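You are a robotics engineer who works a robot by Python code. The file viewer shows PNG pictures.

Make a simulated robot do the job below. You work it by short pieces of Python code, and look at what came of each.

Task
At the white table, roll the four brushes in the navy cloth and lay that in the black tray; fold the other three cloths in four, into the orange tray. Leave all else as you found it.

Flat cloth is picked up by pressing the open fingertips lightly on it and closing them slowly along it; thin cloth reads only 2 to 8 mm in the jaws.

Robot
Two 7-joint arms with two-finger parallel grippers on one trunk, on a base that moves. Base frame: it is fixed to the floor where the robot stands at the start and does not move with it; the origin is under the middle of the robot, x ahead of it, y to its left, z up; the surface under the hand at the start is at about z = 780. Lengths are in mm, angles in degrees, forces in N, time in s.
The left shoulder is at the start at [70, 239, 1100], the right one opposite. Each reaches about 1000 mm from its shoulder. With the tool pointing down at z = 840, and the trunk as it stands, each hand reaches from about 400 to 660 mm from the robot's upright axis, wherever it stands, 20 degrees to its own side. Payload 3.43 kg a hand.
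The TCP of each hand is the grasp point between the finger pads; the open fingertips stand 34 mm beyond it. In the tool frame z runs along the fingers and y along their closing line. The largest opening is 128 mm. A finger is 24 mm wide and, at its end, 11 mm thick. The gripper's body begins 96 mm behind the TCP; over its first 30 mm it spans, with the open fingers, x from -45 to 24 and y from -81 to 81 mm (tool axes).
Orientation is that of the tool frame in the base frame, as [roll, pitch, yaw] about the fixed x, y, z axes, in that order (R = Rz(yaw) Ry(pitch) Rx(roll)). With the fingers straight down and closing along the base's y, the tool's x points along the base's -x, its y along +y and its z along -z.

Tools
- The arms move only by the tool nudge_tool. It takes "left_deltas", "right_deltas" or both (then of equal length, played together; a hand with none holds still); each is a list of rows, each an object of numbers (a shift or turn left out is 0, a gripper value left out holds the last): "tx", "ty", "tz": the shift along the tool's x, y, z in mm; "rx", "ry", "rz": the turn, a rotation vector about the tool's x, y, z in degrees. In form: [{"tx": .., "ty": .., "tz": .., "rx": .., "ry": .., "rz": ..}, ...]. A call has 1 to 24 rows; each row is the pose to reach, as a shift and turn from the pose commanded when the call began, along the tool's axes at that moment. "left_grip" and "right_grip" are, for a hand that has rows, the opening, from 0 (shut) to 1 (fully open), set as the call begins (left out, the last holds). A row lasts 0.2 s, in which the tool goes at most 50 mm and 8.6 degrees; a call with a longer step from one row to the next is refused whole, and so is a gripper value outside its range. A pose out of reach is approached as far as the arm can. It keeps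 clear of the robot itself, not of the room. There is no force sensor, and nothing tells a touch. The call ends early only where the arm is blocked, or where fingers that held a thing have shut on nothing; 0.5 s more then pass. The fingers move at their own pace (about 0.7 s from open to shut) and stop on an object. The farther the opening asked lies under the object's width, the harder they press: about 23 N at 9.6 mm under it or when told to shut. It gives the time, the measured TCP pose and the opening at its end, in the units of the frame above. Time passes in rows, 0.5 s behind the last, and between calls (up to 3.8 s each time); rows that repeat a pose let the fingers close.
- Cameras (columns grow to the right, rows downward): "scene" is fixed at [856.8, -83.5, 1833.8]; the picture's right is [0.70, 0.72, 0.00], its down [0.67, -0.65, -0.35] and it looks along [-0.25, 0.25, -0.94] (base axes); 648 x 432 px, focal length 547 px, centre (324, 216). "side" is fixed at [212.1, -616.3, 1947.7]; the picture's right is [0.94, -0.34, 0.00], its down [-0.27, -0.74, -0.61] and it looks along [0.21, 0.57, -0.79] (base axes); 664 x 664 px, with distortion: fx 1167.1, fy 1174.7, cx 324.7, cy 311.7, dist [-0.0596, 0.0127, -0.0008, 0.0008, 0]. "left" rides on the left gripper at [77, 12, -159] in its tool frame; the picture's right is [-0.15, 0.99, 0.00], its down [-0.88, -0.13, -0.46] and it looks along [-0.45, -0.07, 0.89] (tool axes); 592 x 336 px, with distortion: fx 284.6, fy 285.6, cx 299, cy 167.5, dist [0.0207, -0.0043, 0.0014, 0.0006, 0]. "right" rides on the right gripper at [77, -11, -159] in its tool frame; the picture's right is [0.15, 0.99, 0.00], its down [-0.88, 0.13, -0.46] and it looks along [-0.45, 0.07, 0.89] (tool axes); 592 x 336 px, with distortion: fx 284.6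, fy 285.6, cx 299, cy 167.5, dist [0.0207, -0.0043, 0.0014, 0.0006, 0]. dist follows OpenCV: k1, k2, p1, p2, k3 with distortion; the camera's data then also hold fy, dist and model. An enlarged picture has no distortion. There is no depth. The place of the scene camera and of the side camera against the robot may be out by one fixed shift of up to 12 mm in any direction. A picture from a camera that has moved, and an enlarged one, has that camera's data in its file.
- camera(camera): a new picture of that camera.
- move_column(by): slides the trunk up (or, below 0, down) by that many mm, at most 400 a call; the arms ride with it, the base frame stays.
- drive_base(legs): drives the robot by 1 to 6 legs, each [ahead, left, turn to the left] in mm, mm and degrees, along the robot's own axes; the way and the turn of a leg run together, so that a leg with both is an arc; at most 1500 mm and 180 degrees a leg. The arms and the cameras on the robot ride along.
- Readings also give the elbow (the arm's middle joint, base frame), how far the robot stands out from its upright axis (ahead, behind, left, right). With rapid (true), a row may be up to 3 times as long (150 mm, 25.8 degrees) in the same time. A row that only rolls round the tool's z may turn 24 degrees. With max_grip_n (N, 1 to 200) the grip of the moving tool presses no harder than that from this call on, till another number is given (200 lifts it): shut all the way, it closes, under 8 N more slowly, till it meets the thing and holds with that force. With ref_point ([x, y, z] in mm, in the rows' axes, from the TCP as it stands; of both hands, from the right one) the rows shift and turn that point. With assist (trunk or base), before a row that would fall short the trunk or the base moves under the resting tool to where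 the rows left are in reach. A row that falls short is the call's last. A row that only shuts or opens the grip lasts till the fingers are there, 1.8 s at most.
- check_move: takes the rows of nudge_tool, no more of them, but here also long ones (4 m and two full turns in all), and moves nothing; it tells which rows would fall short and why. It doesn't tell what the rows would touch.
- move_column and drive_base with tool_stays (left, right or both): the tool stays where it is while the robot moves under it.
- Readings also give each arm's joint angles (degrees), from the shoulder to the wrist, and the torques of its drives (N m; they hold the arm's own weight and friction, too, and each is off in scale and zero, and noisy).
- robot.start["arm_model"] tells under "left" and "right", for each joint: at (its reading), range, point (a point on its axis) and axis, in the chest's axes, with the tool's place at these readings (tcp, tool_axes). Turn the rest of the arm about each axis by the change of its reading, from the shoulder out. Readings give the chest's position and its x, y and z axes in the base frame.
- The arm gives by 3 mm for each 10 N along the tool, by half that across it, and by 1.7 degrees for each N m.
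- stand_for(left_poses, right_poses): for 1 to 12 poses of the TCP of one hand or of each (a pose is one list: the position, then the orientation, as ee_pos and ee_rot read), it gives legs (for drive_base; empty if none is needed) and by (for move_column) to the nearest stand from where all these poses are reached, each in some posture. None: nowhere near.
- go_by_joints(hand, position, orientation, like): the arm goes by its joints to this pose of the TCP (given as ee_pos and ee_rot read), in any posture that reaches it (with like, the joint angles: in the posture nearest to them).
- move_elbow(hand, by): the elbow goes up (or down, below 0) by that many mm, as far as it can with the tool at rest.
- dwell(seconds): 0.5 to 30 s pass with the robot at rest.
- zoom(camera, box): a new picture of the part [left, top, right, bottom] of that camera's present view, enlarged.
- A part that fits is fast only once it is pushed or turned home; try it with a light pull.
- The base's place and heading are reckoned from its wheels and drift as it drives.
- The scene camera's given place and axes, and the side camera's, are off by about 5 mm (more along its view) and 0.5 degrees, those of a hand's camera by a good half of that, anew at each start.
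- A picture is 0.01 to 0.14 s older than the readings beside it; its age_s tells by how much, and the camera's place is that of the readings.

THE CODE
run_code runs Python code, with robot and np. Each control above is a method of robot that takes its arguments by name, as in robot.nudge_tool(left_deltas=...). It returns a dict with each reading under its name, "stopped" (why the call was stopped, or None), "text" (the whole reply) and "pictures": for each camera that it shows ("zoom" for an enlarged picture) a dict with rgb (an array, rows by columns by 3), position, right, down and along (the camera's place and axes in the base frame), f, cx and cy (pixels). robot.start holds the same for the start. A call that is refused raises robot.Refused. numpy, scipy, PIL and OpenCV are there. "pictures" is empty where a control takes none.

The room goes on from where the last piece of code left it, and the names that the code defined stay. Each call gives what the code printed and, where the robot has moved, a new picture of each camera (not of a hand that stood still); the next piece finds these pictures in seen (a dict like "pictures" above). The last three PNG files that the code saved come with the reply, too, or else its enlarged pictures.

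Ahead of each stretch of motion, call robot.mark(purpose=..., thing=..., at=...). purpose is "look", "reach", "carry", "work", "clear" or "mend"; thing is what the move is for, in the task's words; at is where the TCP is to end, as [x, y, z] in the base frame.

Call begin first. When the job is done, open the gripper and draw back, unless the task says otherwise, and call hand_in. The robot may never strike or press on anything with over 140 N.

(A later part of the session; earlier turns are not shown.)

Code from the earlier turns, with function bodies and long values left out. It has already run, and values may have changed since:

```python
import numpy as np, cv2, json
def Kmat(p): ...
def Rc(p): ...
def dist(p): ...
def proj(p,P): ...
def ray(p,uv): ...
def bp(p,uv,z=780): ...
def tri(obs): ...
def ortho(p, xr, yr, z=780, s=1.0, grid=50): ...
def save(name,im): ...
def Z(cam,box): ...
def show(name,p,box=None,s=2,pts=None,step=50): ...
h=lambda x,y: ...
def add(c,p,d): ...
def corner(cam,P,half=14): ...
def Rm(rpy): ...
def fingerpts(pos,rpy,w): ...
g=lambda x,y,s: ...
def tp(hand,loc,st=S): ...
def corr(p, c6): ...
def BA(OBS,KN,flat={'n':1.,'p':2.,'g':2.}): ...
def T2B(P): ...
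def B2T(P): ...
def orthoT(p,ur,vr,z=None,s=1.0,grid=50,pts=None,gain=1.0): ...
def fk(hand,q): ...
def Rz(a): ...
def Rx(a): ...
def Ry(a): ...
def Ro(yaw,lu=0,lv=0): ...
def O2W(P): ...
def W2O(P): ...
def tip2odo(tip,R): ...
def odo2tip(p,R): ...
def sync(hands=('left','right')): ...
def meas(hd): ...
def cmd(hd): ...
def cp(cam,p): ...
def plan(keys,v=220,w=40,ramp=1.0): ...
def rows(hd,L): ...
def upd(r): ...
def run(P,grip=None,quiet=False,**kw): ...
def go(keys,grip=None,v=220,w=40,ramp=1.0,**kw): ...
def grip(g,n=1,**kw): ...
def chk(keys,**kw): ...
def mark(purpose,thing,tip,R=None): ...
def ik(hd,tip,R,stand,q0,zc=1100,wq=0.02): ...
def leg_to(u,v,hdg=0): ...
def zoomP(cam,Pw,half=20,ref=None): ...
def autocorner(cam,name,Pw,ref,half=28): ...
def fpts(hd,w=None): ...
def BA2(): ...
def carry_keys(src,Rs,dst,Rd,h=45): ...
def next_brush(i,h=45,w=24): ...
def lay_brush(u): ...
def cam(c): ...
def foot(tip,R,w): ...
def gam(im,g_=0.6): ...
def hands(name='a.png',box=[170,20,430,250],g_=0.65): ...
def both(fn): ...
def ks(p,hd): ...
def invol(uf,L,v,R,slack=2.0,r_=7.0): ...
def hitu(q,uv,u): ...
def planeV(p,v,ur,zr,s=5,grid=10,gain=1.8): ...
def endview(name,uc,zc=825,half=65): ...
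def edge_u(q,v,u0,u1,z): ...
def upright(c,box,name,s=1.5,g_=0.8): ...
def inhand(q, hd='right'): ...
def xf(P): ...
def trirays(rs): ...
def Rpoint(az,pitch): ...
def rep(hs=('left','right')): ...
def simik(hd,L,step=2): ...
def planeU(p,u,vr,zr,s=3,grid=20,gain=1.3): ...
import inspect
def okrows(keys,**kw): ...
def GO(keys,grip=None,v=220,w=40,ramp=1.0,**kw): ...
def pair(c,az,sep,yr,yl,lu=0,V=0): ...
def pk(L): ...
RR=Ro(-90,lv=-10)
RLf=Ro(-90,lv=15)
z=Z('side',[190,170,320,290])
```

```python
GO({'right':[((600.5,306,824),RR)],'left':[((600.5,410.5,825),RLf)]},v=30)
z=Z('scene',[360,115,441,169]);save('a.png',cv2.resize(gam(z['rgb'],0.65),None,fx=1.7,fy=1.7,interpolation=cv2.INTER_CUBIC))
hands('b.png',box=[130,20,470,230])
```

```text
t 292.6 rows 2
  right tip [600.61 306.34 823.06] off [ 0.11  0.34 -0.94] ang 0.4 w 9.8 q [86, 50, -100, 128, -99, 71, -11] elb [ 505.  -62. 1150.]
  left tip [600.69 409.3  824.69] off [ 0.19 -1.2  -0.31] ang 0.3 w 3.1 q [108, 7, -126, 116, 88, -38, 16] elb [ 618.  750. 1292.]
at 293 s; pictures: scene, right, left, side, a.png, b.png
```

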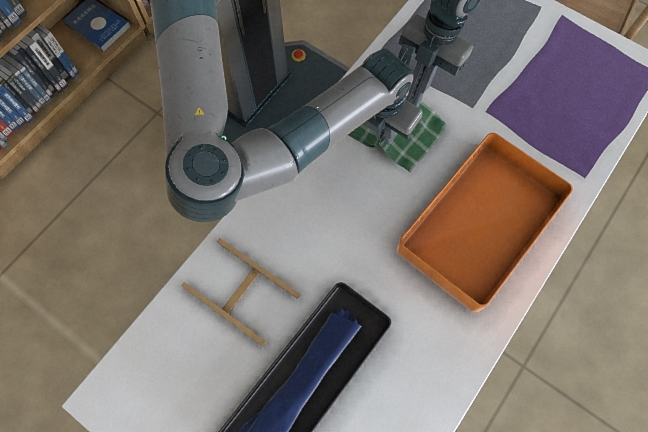

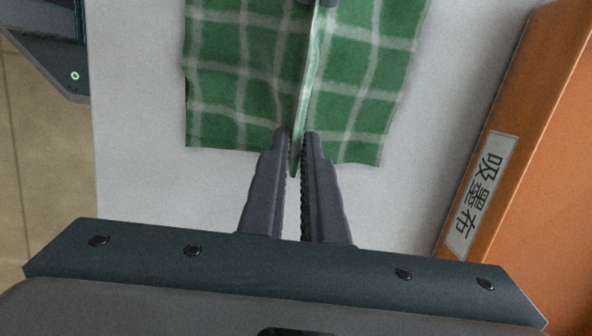

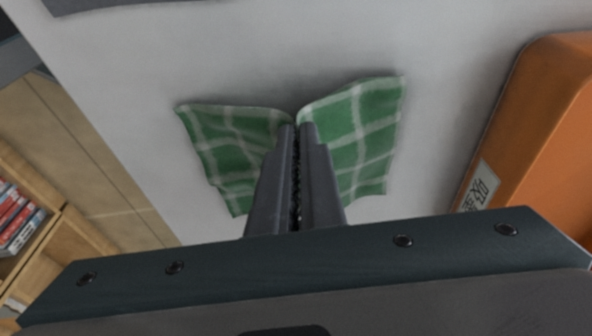

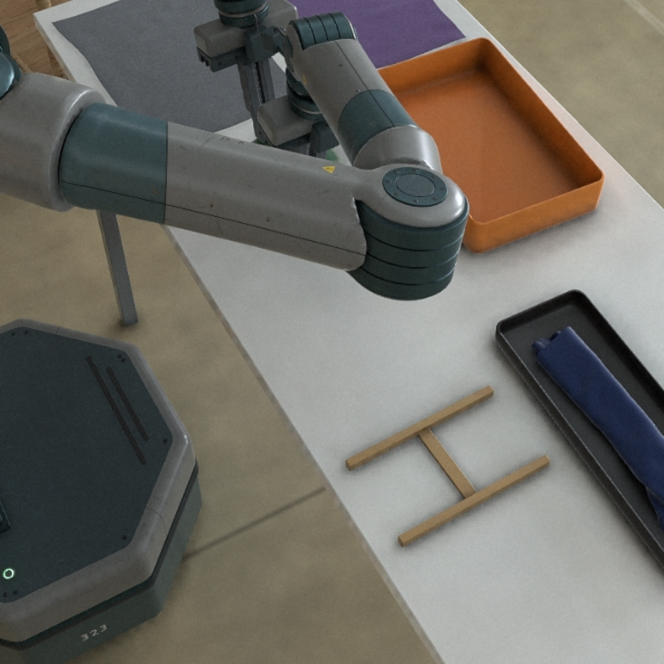

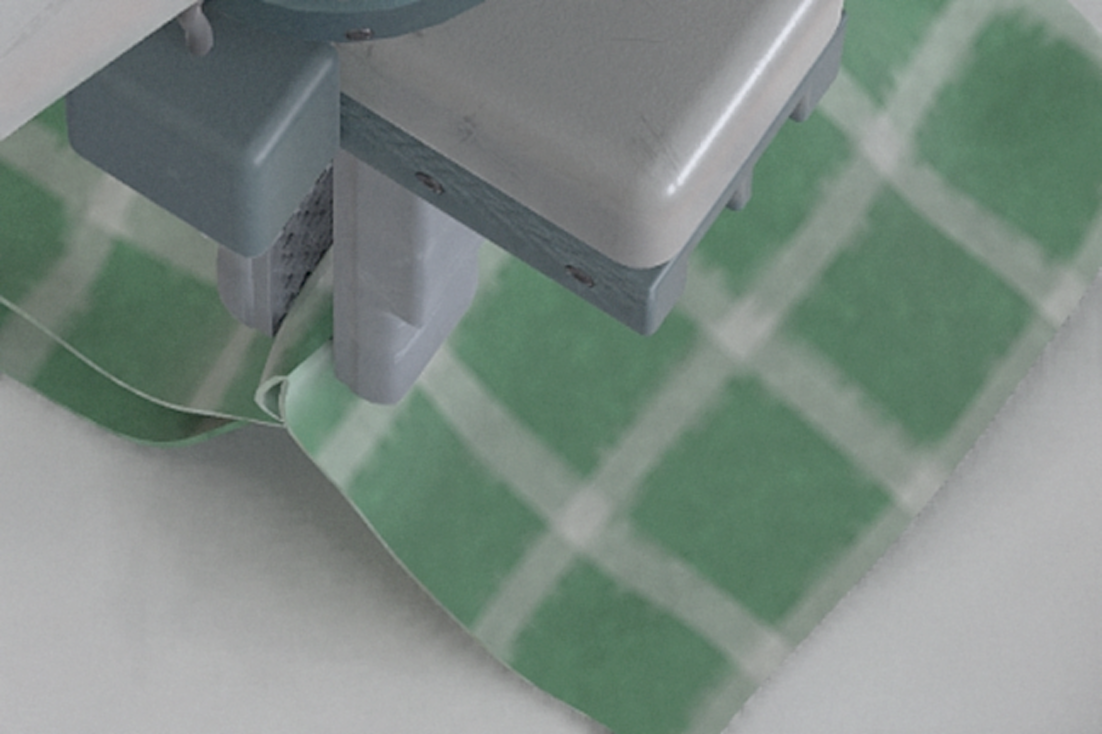

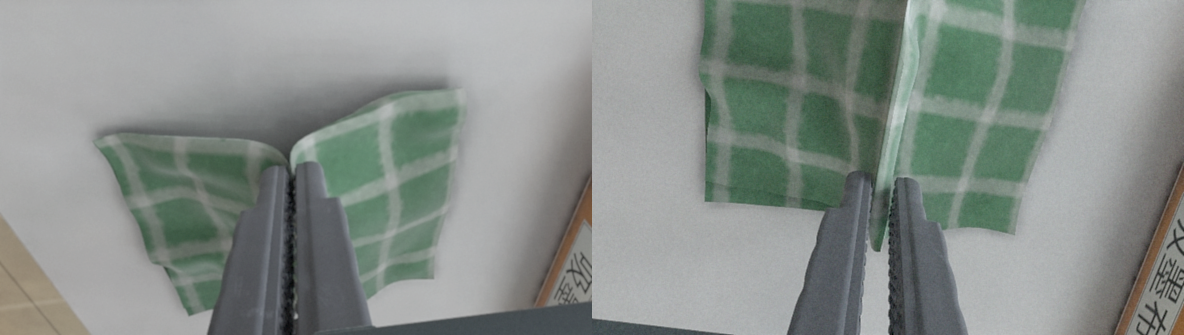

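```python
GO({'right':[((600.5,307,849),RR)],'left':[((600.5,409.5,850),RLf)]},v=50)
z=Z('scene',[360,110,441,164]);save('a.png',cv2.resize(gam(z['rgb'],0.6),None,fx=1.7,fy=1.7,interpolation=cv2.INTER_CUBIC))
hands('b.png',box=[130,20,470,230])
```

```text
t 294.0 rows 4
  right tip [600.9  307.45 848.35] off [ 0.4   0.45 -0.65] ang 0.3 w 9.8 q [88, 50, -100, 129, -96, 72, -10] elb [ 506.  -62. 1166.]
  left tip [600.54 409.59 849.07] off [ 0.04  0.09 -0.93] ang 0.3 w 3.1 q [110, 8, -124, 117, 91, -39, 14] elb [ 613.  756. 1309.]
at 294 s; pictures: scene, right, left, side, a.png, b.png
```

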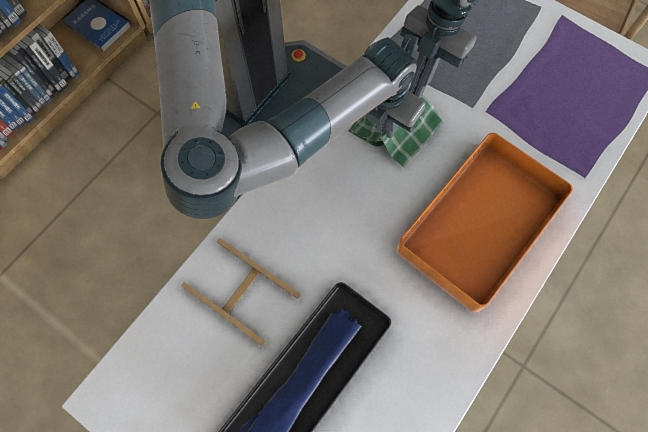

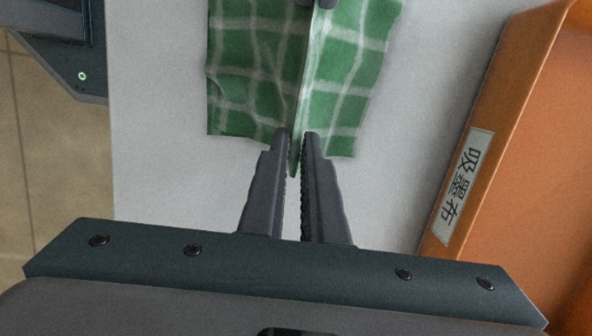

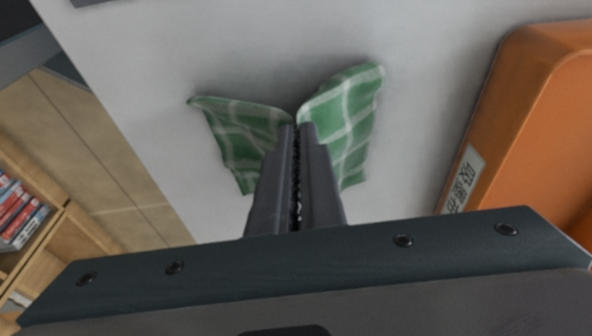

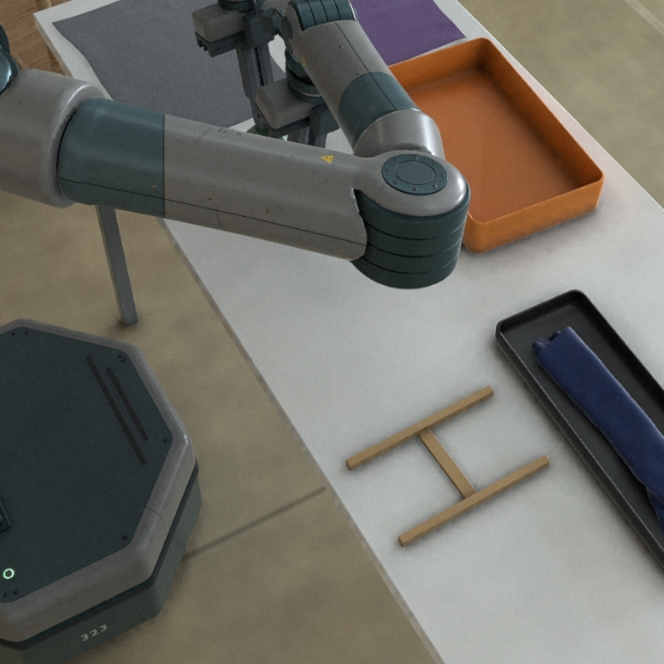

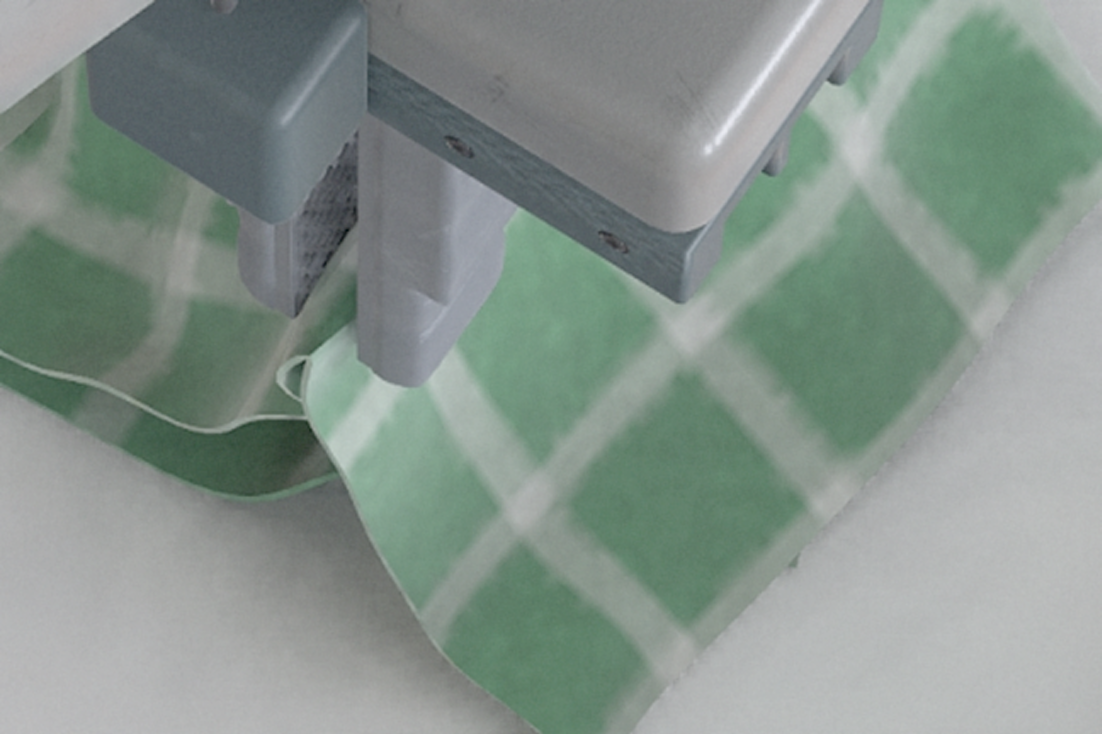

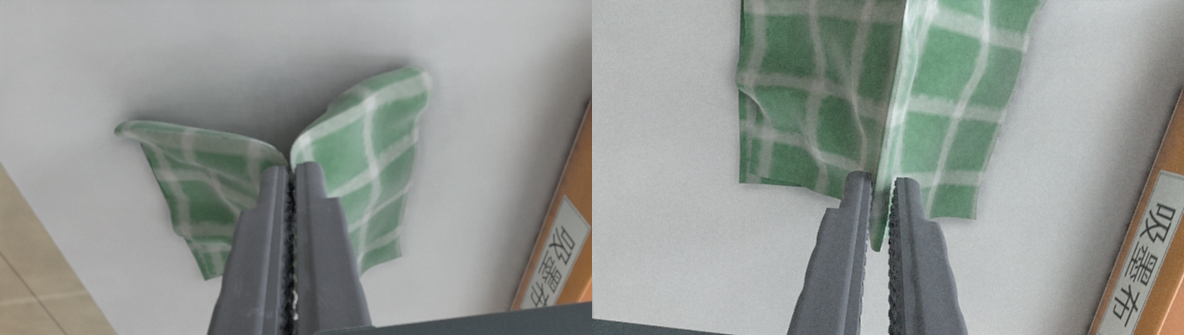

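```python
mark('mend','green cloth',(600.5,309,812),RR)
GO({'right':[((600.5,309,812),RR)],'left':[((600.5,408,812),RLf)]},v=60,quiet=True)
z0=Z('scene',[360,115,441,169])
grip({'right':60})
z=Z('scene',[360,115,441,169]);save('a.png',np.vstack([gam(z0['rgb'],0.6),gam(z['rgb'],0.6)]))
hands('b.png',box=[130,20,470,230])
```

```text
t 296.1 rows 1
  right tip [601.39 308.53 811.24] off [ 0.89 -0.47 -0.76] ang 0.2 w 60.4 q [85, 49, -101, 128, -100, 70, -10] elb [ 508.  -58. 1142.]
at 296 s; pictures: scene, right, left, side, a.png, b.png
```

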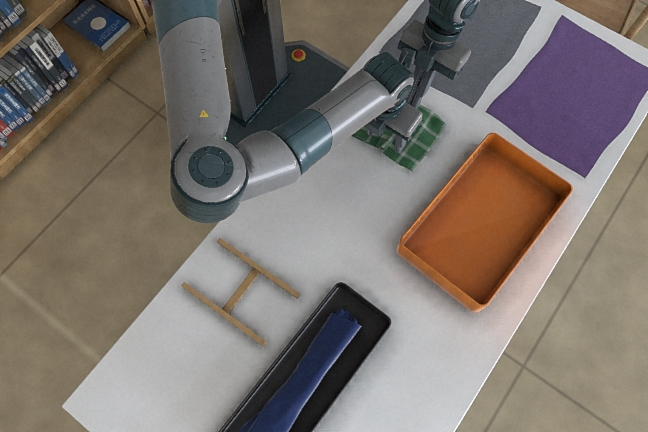

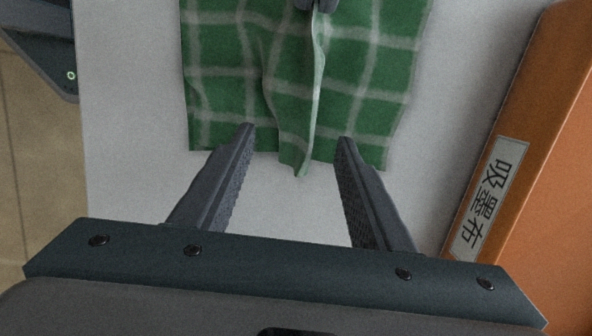

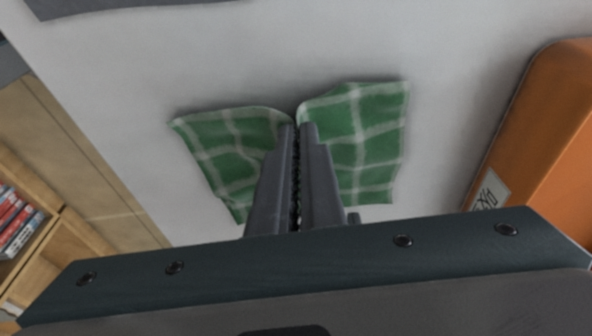

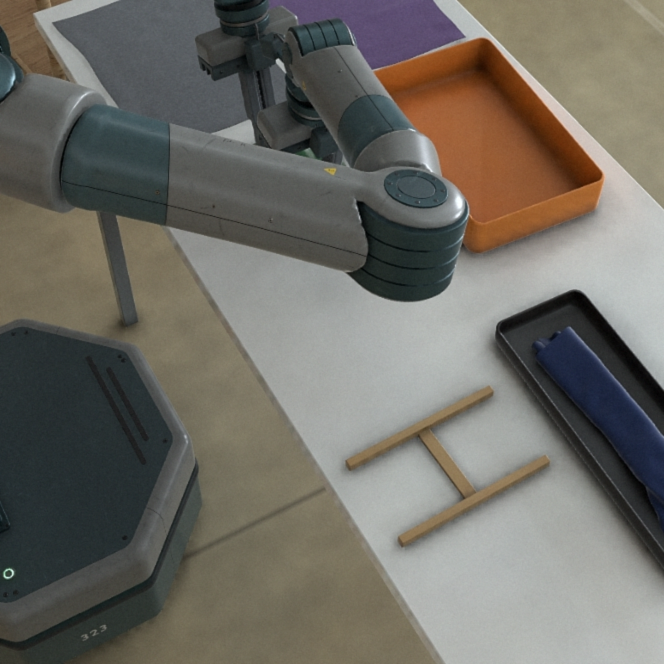

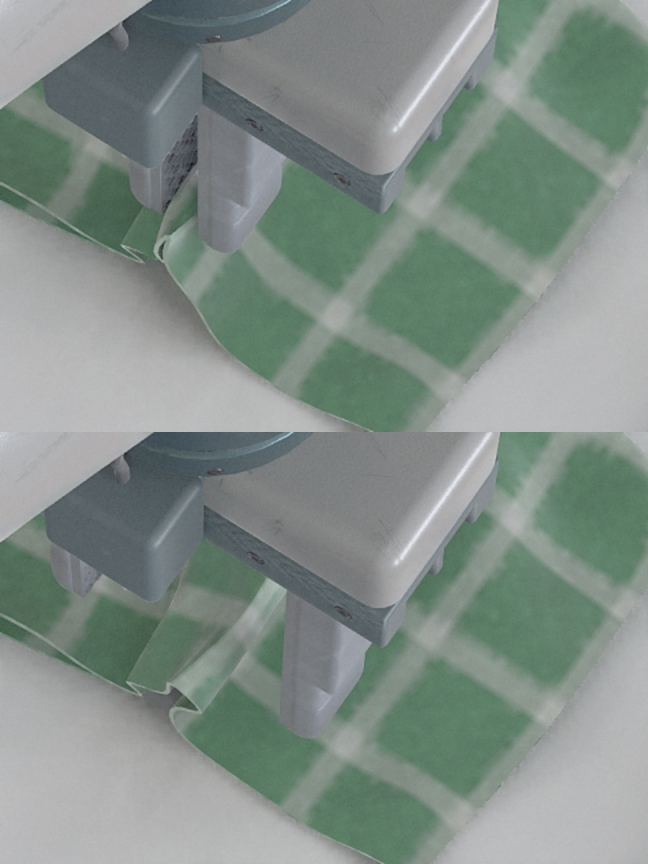

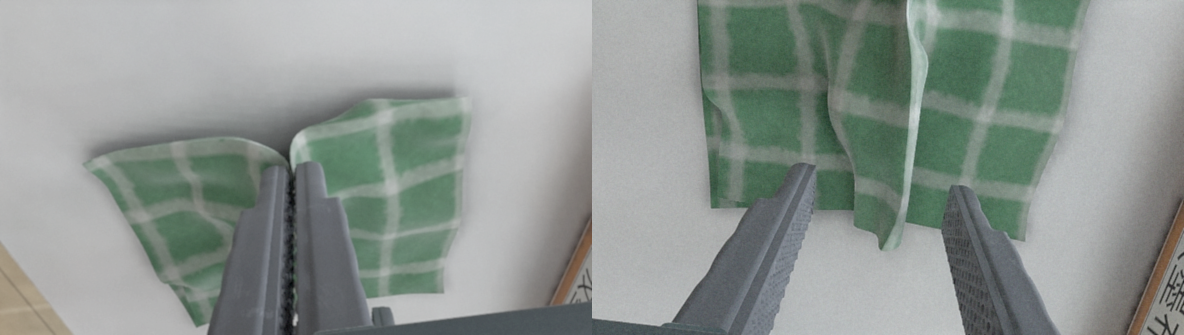

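```python
RR=Ro(-90,lv=-12)
mark('mend','green cloth',(600,314,788),RR)
GO({'right':[((600,314,788.0),RR)],'left':[((600.5,408,809),RLf)]},v=50,quiet=True)
grip({'right':0},max_grip_n=22)
z=Z('scene',[360,115,441,169]);save('a.png',cv2.resize(gam(z['rgb'],0.6),None,fx=1.7,fy=1.7,interpolation=cv2.INTER_CUBIC))
hands('b.png',box=[130,20,470,230])
```

```text
t 302.6 rows 1
  right tip [600.4  314.29 788.04] off [0.4  0.29 0.04] ang 0.1 w 4.0 q [83, 49, -102, 127, -103, 67, -11] elb [ 506.  -58. 1129.]
at 303 s; pictures: scene, right, side, a.png, b.png
```

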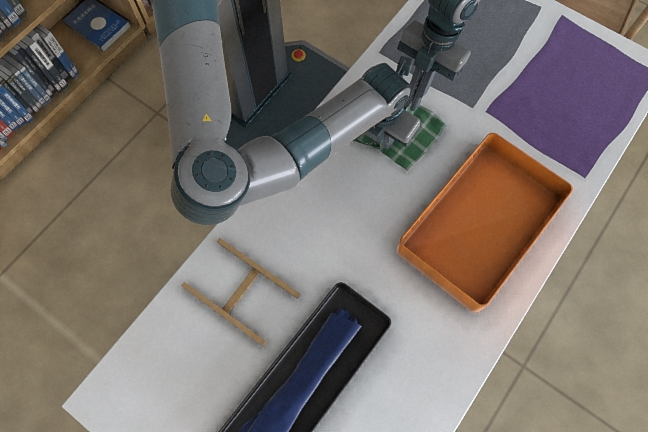

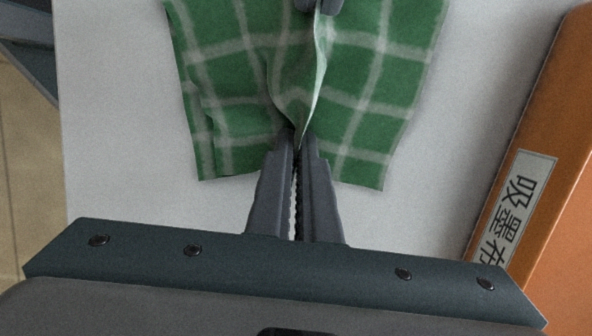

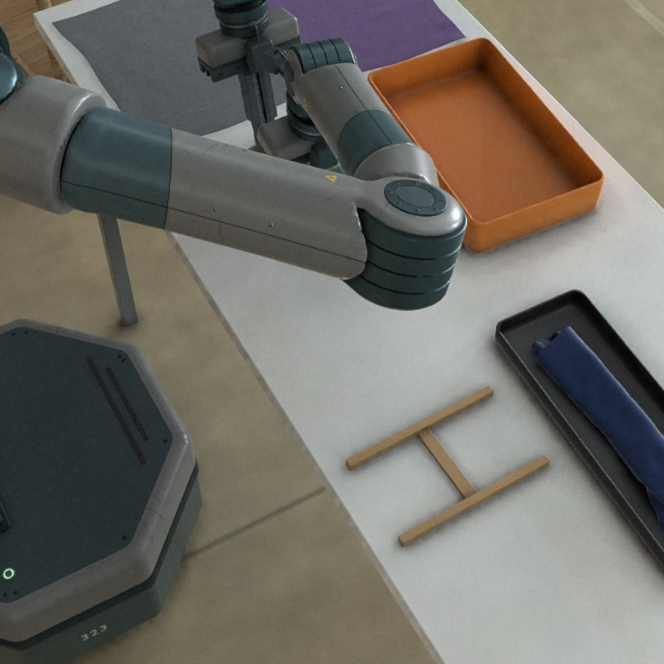

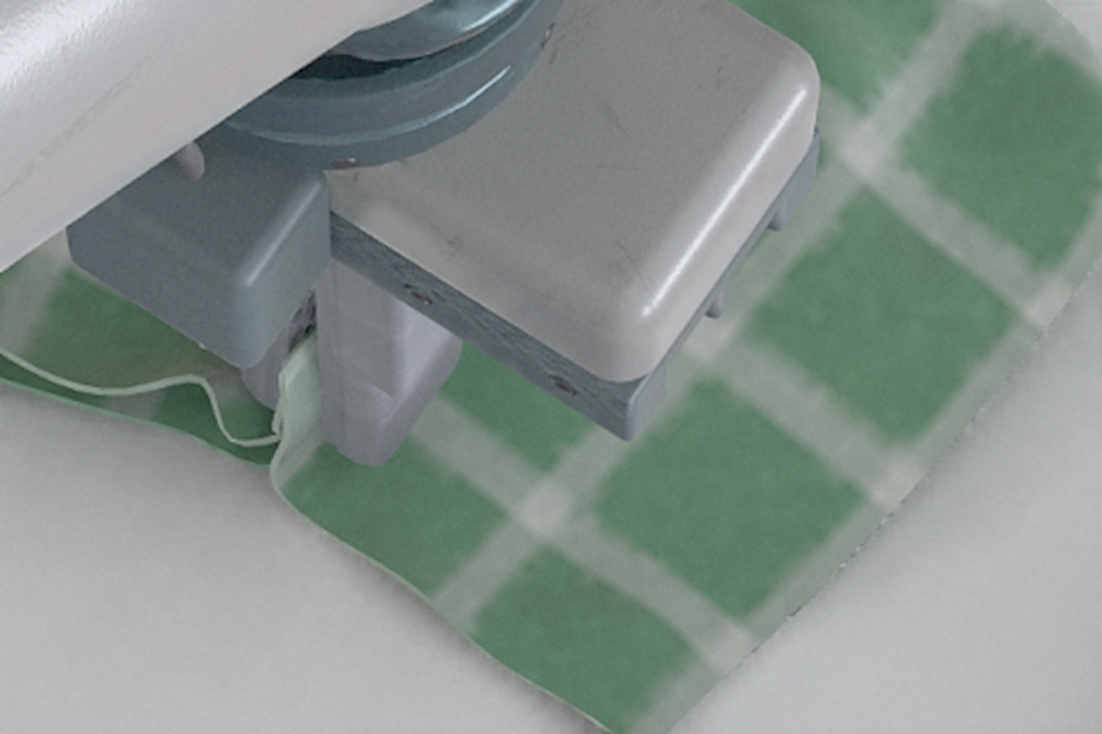

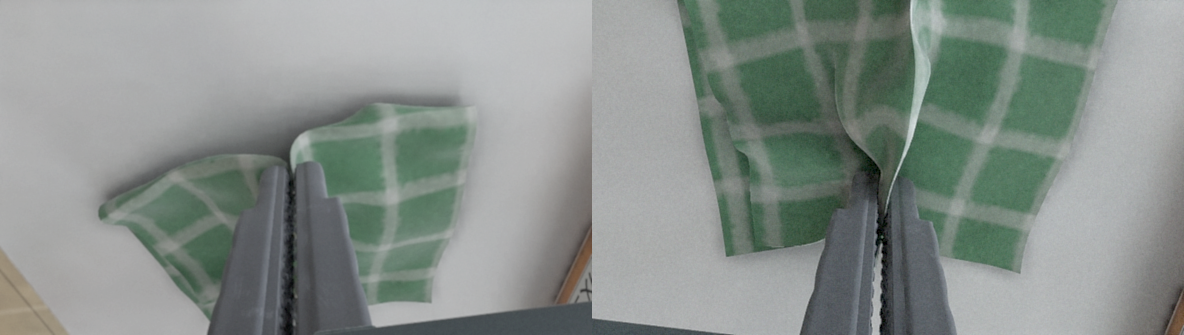

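```python
mark('carry','green cloth',(600,311,840),RR)
GO({'right':[((600,311.5,840),RR)],'left':[((600.5,409,858),RLf)]},v=70)
z=Z('scene',[360,110,441,164]);save('a.png',cv2.resize(gam(z['rgb'],0.6),None,fx=1.7,fy=1.7,interpolation=cv2.INTER_CUBIC))
hands('b.png',box=[130,20,470,230])
```

```text
t 304.3 rows 5
  right tip [600.4  311.86 839.14] off [ 0.4   0.36 -0.86] ang 0.1 w 3.9 q [87, 50, -99, 129, -96, 70, -11] elb [ 503.  -64. 1156.]
  left tip [600.1  409.41 857.06] off [-0.4   0.41 -0.94] ang 0.3 w 3.1 q [112, 8, -124, 117, 93, -39, 14] elb [ 610.  756. 1316.]
at 304 s; pictures: scene, right, left, side, a.png, b.png
```

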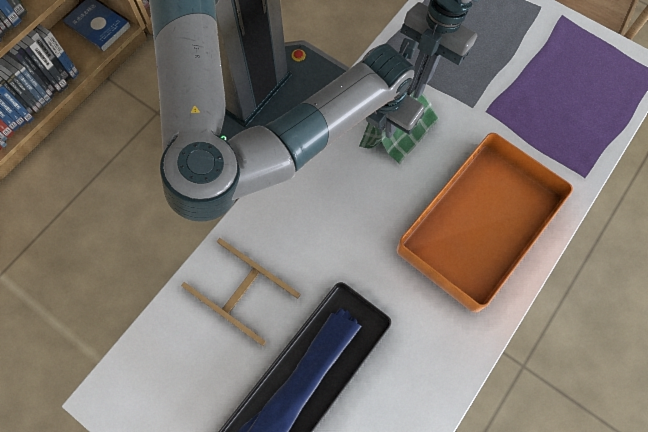

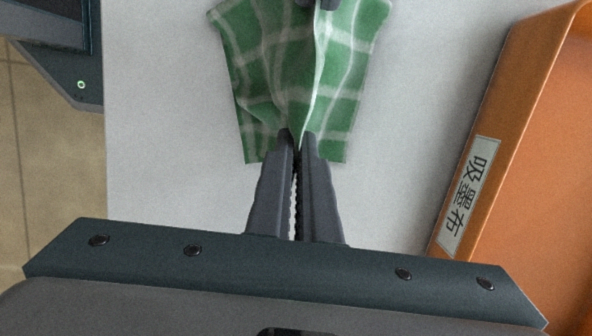

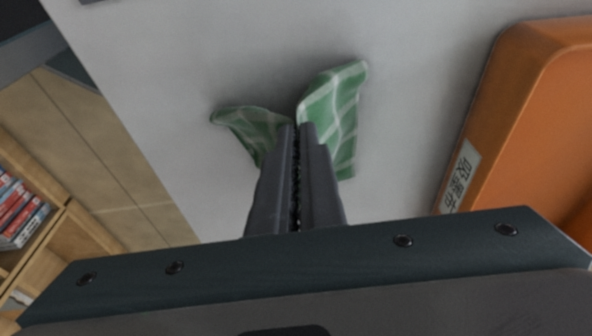

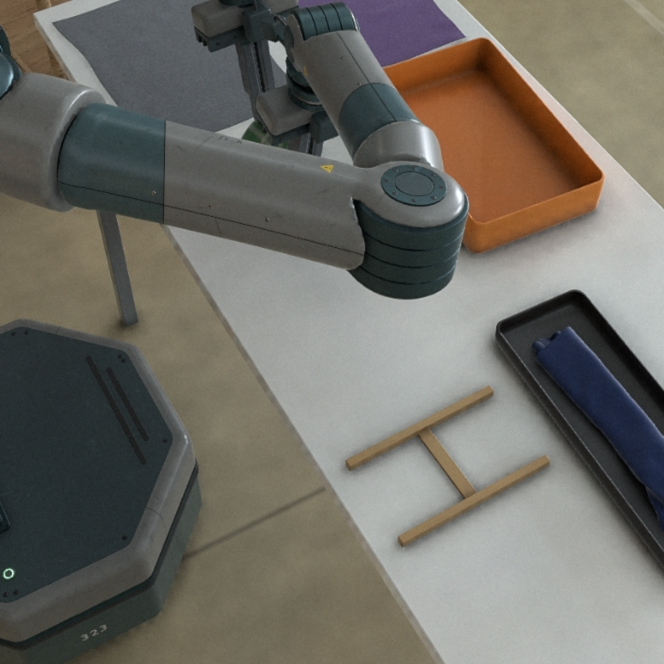

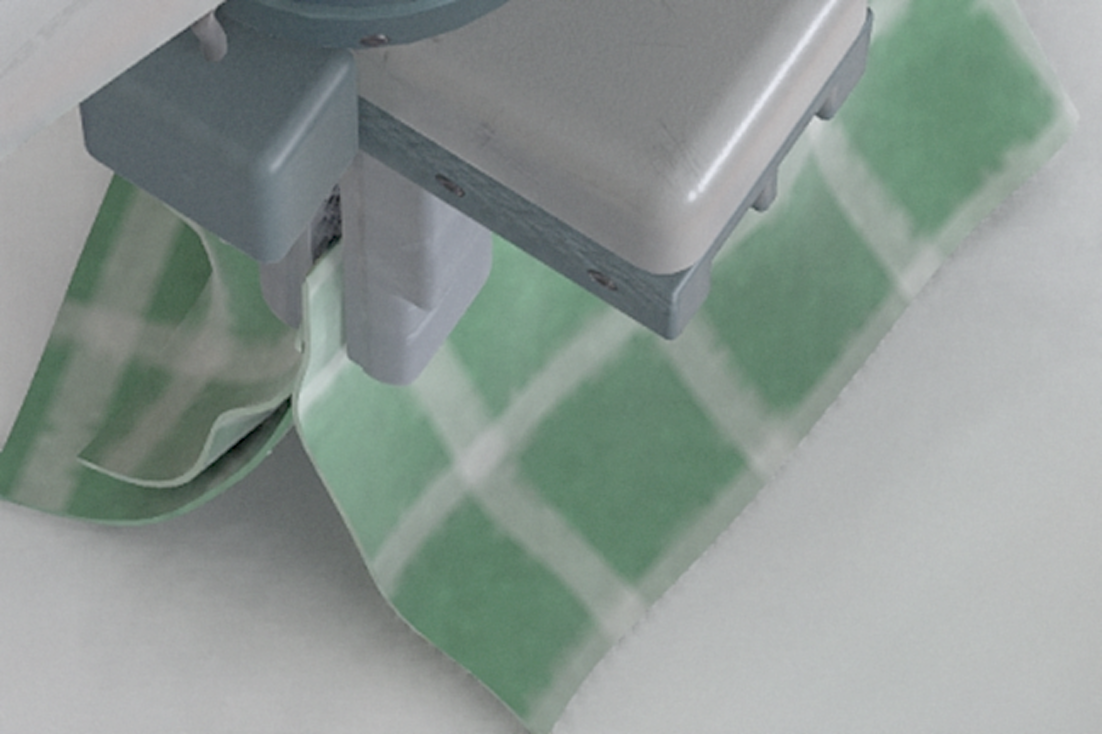

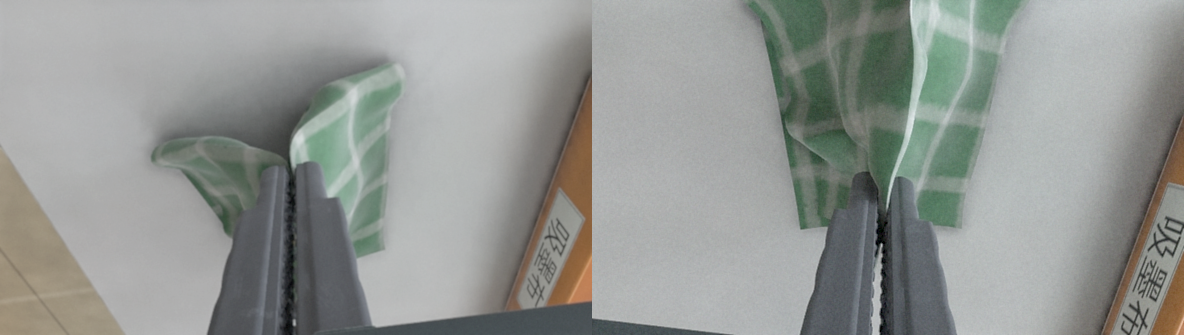

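```python
zs=cp('scene',Z('scene',[385,120,585,320]));zd=cp('side',Z('side',[350,20,620,270]))
save('a.png',np.hstack([orthoT(zs,(730,1000),(90,480),z=784,s=2,gain=1.0,grid=20),orthoT(zd,(730,1000),(90,480),z=784,s=2,gain=1.2,grid=20)]))
save('b.png',np.hstack([orthoT(zs,(730,1000),(90,480),z=835,s=2,gain=1.0,grid=20),orthoT(zd,(730,1000),(90,480),z=835,s=2,gain=1.2,grid=20)]))
```

```text
at 304 s; pictures: a.png, b.png
```

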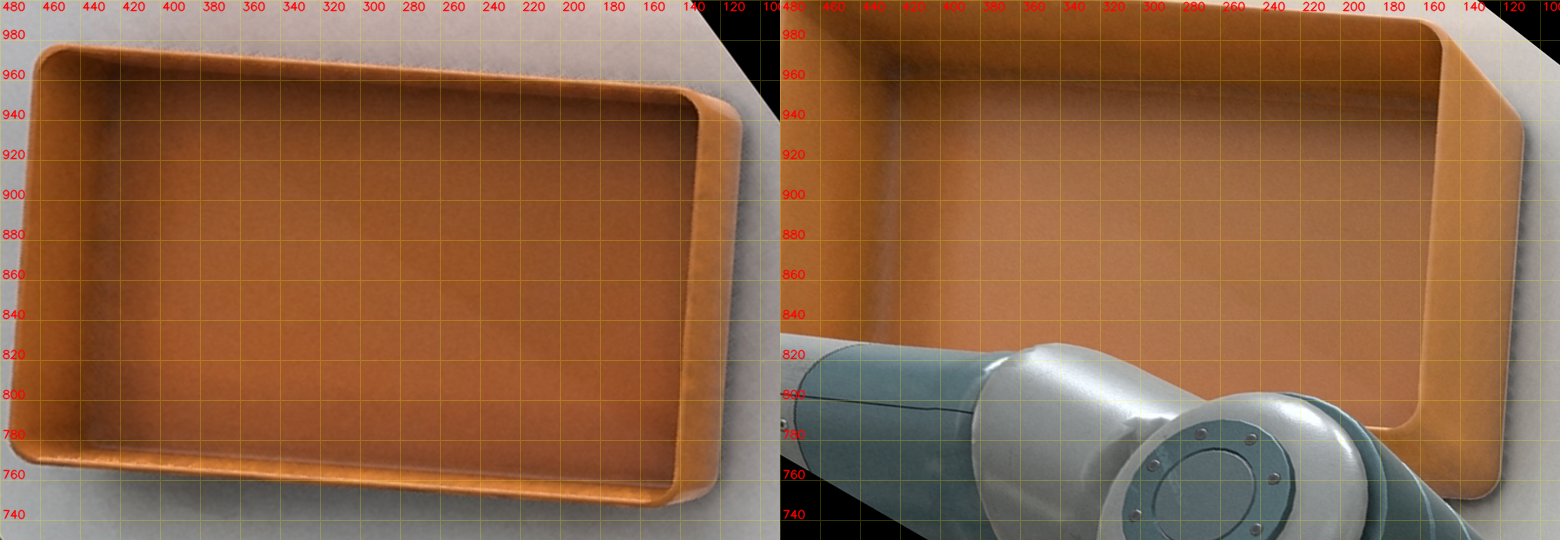

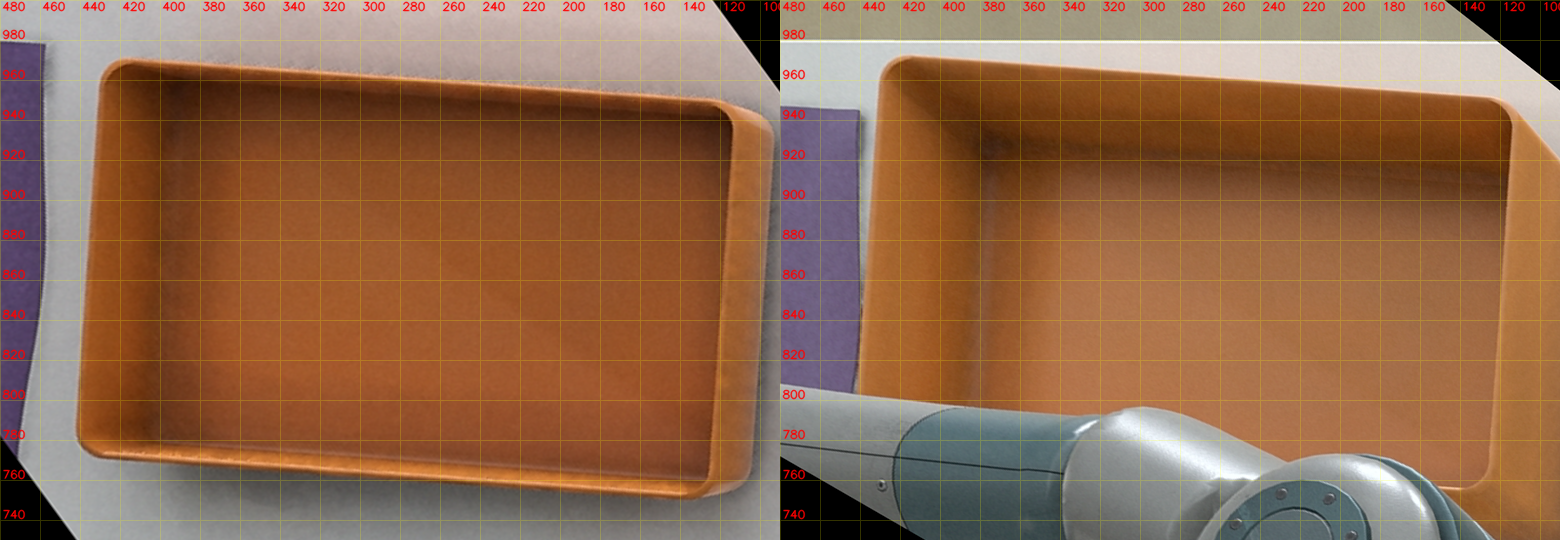

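```python
def duo(L,offR,offL,RR_,RL_):
    K={'right':[],'left':[]}
    for a in L:
        c,lu,rz=a[:3];sp=tuple(a[3:4]);Q=Rz(rz)@Ry(lu)
        K['right'].append((np.array(c,float)+Q@np.array(offR,float),Q@RR_)+sp)
        K['left'].append((np.array(c,float)+Q@np.array(offL,float),Q@RL_)+sp)
    return K
G=((0,-46,-18),(0,51.5,0),RR,RLf)
keys=duo([((615,352,925),-2,0),((730,320,965),-10,-2),((930,273,960),-20,-4)],*G)
r,P=okrows(keys,v=170);print(r['text']);simik('left',P['left'],4);simik('right',P['right'],4)
mark('carry','green cloth',keys['right'][-1][0],keys['right'][-1][1])
GO(keys,v=170)
z=Z('scene',[450,110,600,240]);save('a.png',gam(z['rgb'],0.7))
hands('b.png',box=[130,0,470,230])
z=Z('side',[400,0,620,200]);save('c.png',gam(z['rgb'],0.7))
```

```text
every row is in reach
left 0 [ 112    9 -123  116   96  -40   10] elb [ 607.  759. 1323.] err 0.0
left 4 [ 116    9 -116  104  105  -49   -4] elb [ 595.  758. 1353.] err 0.0
left 8 [ 110    3 -115   81  106  -52  -22] elb [ 613.  715. 1312.] err 0.0
left 12 [ 102   -6 -112   50  109  -56  -42] elb [ 622.  646. 1249.] err 0.0
right 0 [ 89  51 -98 129 -94  71 -12] elb [ 503.  -66. 1164.] err 0.0
right 4 [ 96  51 -94 120 -88  75 -21] elb [ 497.  -70. 1206.] err 0.0
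right 8 [ 95  47 -94 100 -92  72 -35] elb [ 519.  -49. 1202.] err 0.0
right 12 [ 93  40 -93  78 -92  67 -49] elb [ 555.   -6. 1191.] err 0.0
t 307.5 rows 13
  right tip [933.44 225.92 943.43] off [ 0.51 -0.76  0.34] ang 0.1 w 3.9 q [94, 40, -93, 80, -92, 67, -48] elb [ 552.   -9. 1197.]
  left tip [932.99 324.   959.57] off [-0.6  -0.37 -0.43] ang 0.3 w 3.0 q [102, -6, -112, 52, 108, -56, -41] elb [ 621.  651. 1255.]
at 308 s; pictures: scene, right, left, side, a.png, b.png, c.png
```

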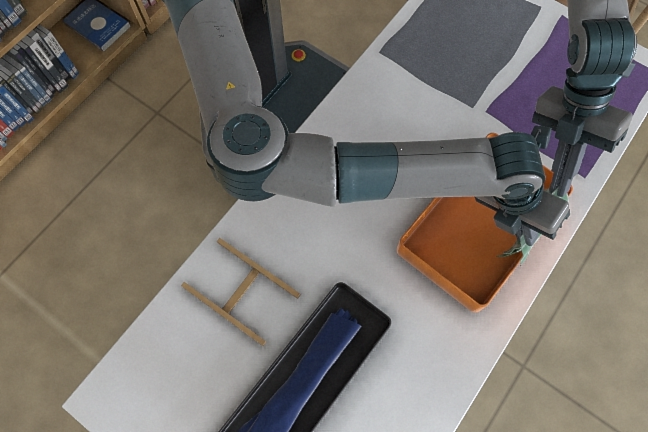

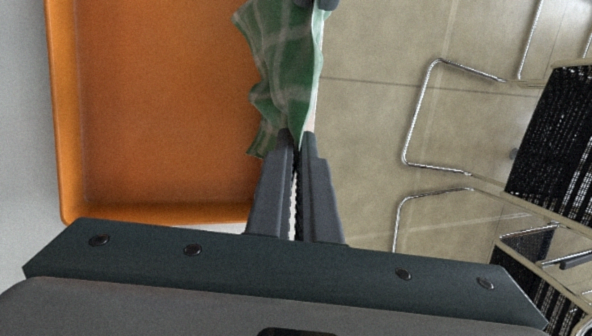

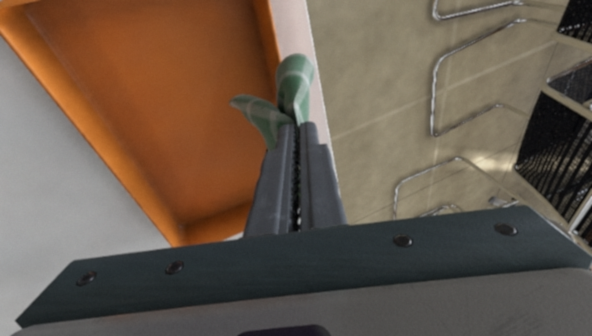

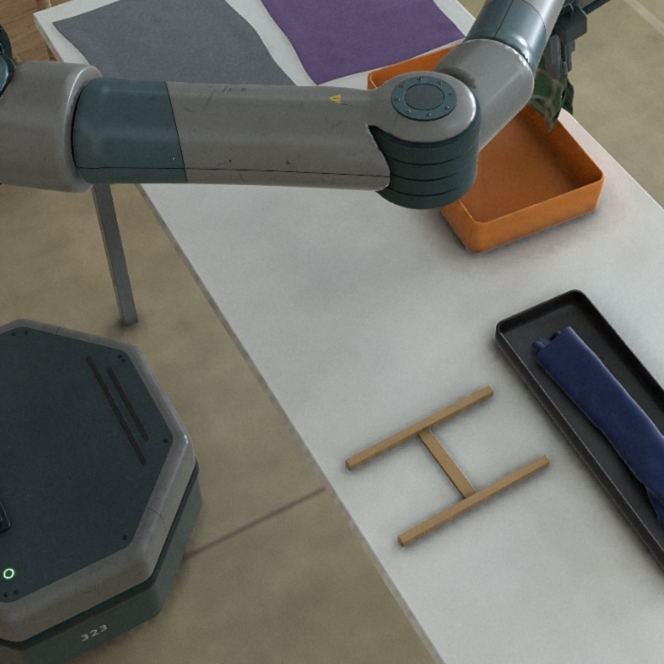

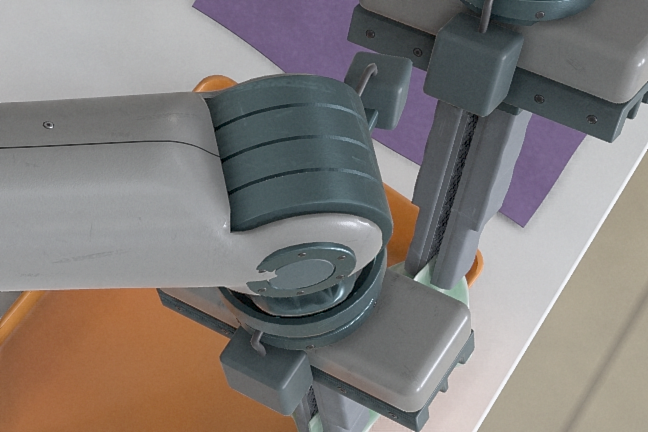

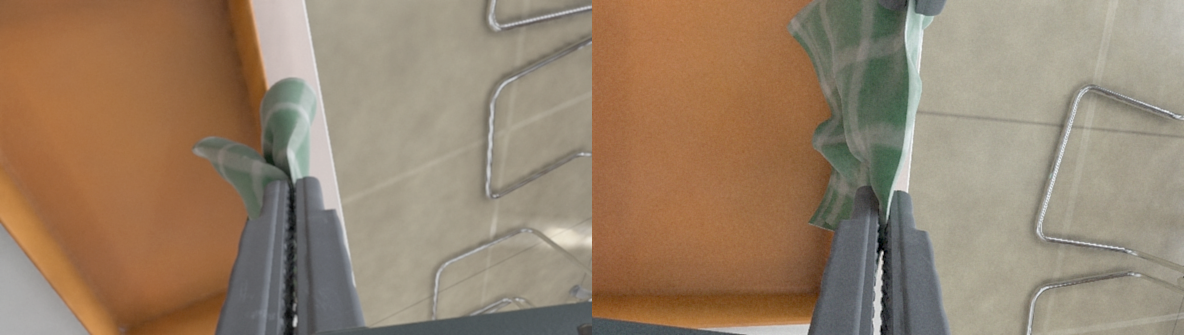

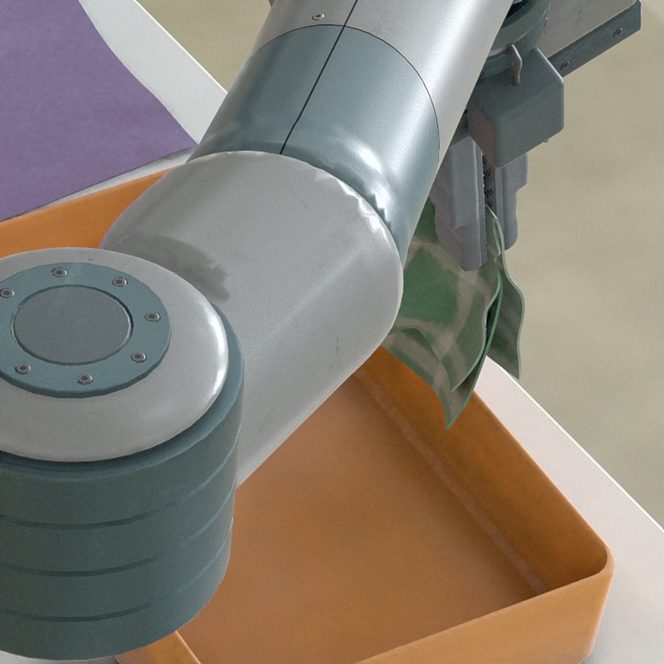

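```python
zd=cp('side',Z('side',[400,0,620,200]));zr=cp('right',Z('right',[130,0,470,230]));zl=cp('left',Z('left',[130,0,470,230]));zs=cp('scene',Z('scene',[480,210,570,280]))
save('a.png',gam(zs['rgb'],0.7))
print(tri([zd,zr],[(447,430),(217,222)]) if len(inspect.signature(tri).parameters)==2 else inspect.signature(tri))
```

```text
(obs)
at 308 s; pictures: a.png
```

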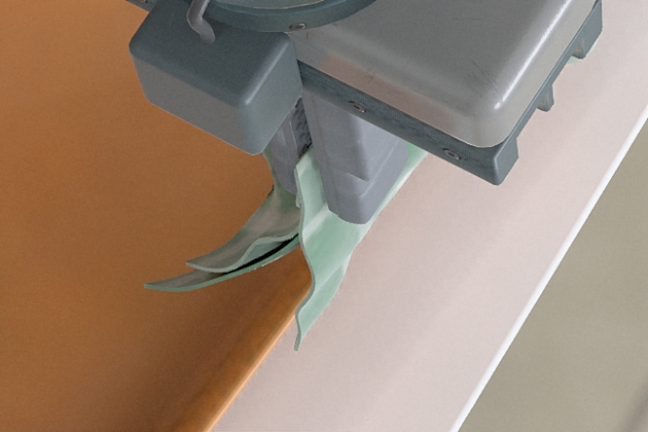

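```python
for nm,obs in dict(nearR=[(zd,(447,430)),(zr,(217,222)),(zs,(145,286))],farR=[(zd,(519,378)),(zs,(297,350))],nearL=[(zr,(197,30)),(zl,(192,152))]).items():
    X,e=tri(obs);print(nm,B2T(X),np.round(e,1))
keys=duo([((1005,268,962),-32,-4),((1005,268,925),-33,-4)],*G)
r,P=okrows(keys,v=120);print(r['text']);simik('left',P['left'],2);simik('right',P['right'],3)
```

```text
nearR [913.85 199.21 861.23] [0.4 0.4 0.7]
farR [960.28 208.72 862.72] [0.1 0.1]
nearL [898.76 317.06 856.12] [0.4 0.4]
every row is in reach
left 0 [ 101   -7 -112   49  108  -55  -43] elb [ 623.  643. 1247.] err 0.0
left 2 [  99   -9 -113   41  105  -50  -47] elb [ 621.  623. 1230.] err 0.0
left 4 [  97  -10 -116   41  101  -44  -45] elb [ 622.  620. 1211.] err 0.0
left 5 [  96  -10 -116   41  101  -43  -45] elb [ 622.  619. 1205.] err 0.0
right 0 [ 93  39 -93  77 -93  65 -49] elb [ 558.   -4. 1192.] err 0.0
right 3 [  91   37  -93   71 -100   55  -52] elb [ 570.   13. 1179.] err 0.0
right 5 [  88   37  -94   71 -102   52  -50] elb [ 569.   13. 1162.] err 0.0
at 308 s; pictures: scene, side
```

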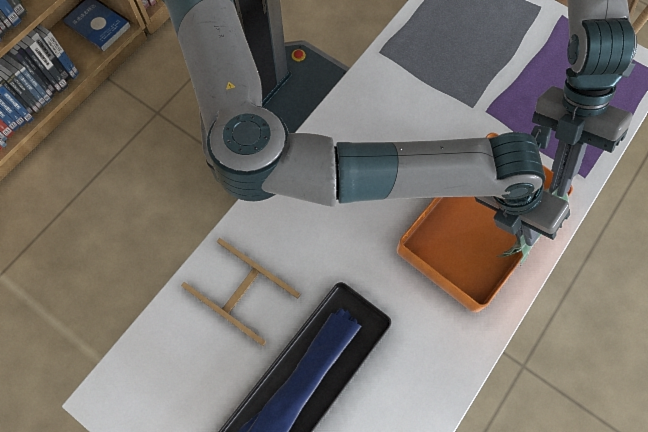

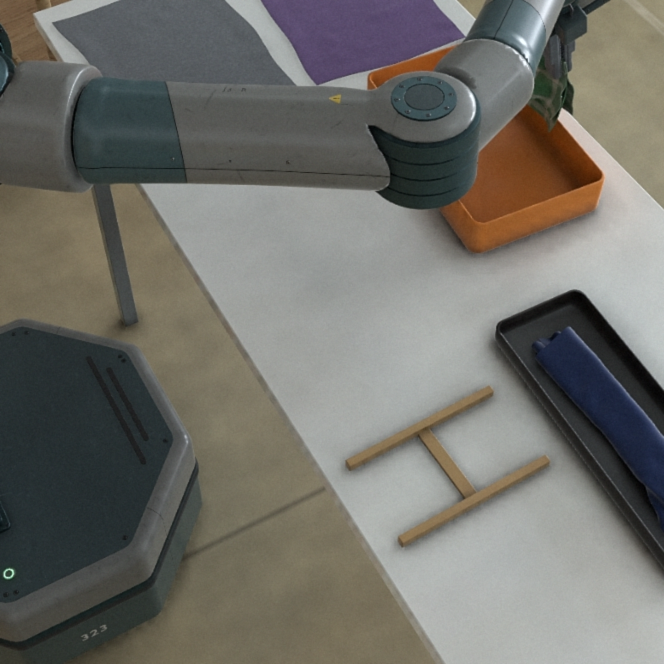

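```python
keys=duo([((1000,268,958),-31,-4),((1006,268,915),-33,-4),((950,272,885),-33,-4),((905,275,850),-32,-4)],*G)
k2=duo([((868,277,820),-30,-4)],(5,-46,-15),(0,51.5,0),RR,RLf);k3=duo([((826,280,811),-28,-4,70)],(10,-46,-17),(0,51.5,0),RR,RLf)
for h in keys: keys[h]+=k2[h]+k3[h]
print(keys['right'][-1][0],keys['left'][-1][0])
r,P=okrows(keys,v=110);print(r['text']);simik('left',P['left'],4);simik('right',P['right'],4)
mark('carry','green cloth',keys['right'][-1][0],keys['right'][-1][1])
GO(keys,v=110)
z=Z('scene',[420,140,580,290]);save('a.png',gam(z['rgb'],0.7))
hands('b.png',box=[130,0,500,230])
z=Z('side',[400,40,620,240]);save('c.png',gam(z['rgb'],0.7))
```

```text
[839.56 232.94 800.68] [829.59 331.37 811.  ]
every row is in reach
left 0 [ 101   -7 -112   49  108  -55  -43] elb [ 623.  643. 1247.] err 0.0
left 4 [  96  -10 -116   40  101  -44  -45] elb [ 622.  618. 1206.] err 0.0
left 8 [ 100   -5 -125   63   88  -36  -20] elb [ 627.  654. 1232.] err 0.0
left 12 [ 100   -4 -129   76   74  -34    0] elb [ 628.  664. 1230.] err 0.0
left 16 [ 101   -3 -128   85   68  -36   10] elb [ 629.  673. 1236.] err 0.0
right 0 [ 93  39 -93  77 -93  65 -49] elb [ 558.   -4. 1192.] err 0.0
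right 4 [  89   37  -94   71 -102   52  -51] elb [ 570.   14. 1164.] err 0.0
right 8 [  85   43  -96   86 -112   50  -38] elb [ 540.  -25. 1144.] err 0.0
right 12 [  81   47  -98   97 -120   51  -28] elb [ 516.  -50. 1122.] err 0.0
right 16 [  80   50  -98  104 -122   53  -24] elb [ 501.  -65. 1119.] err 0.0
t 312.6 rows 17
  right tip [839.57 232.34 800.16] off [ 0.   -0.6  -0.53] ang 0.3 w 3.9 q [80, 51, -98, 105, -122, 53, -23] elb [ 497.  -65. 1122.]
  left tip [829.22 331.28 810.01] off [-0.38 -0.1  -0.99] ang 0.1 w 3.0 q [97, 0, -122, 86, 65, -42, 7] elb [ 632.  694. 1213.]
at 313 s; pictures: scene, right, left, side, a.png, b.png, c.png
```

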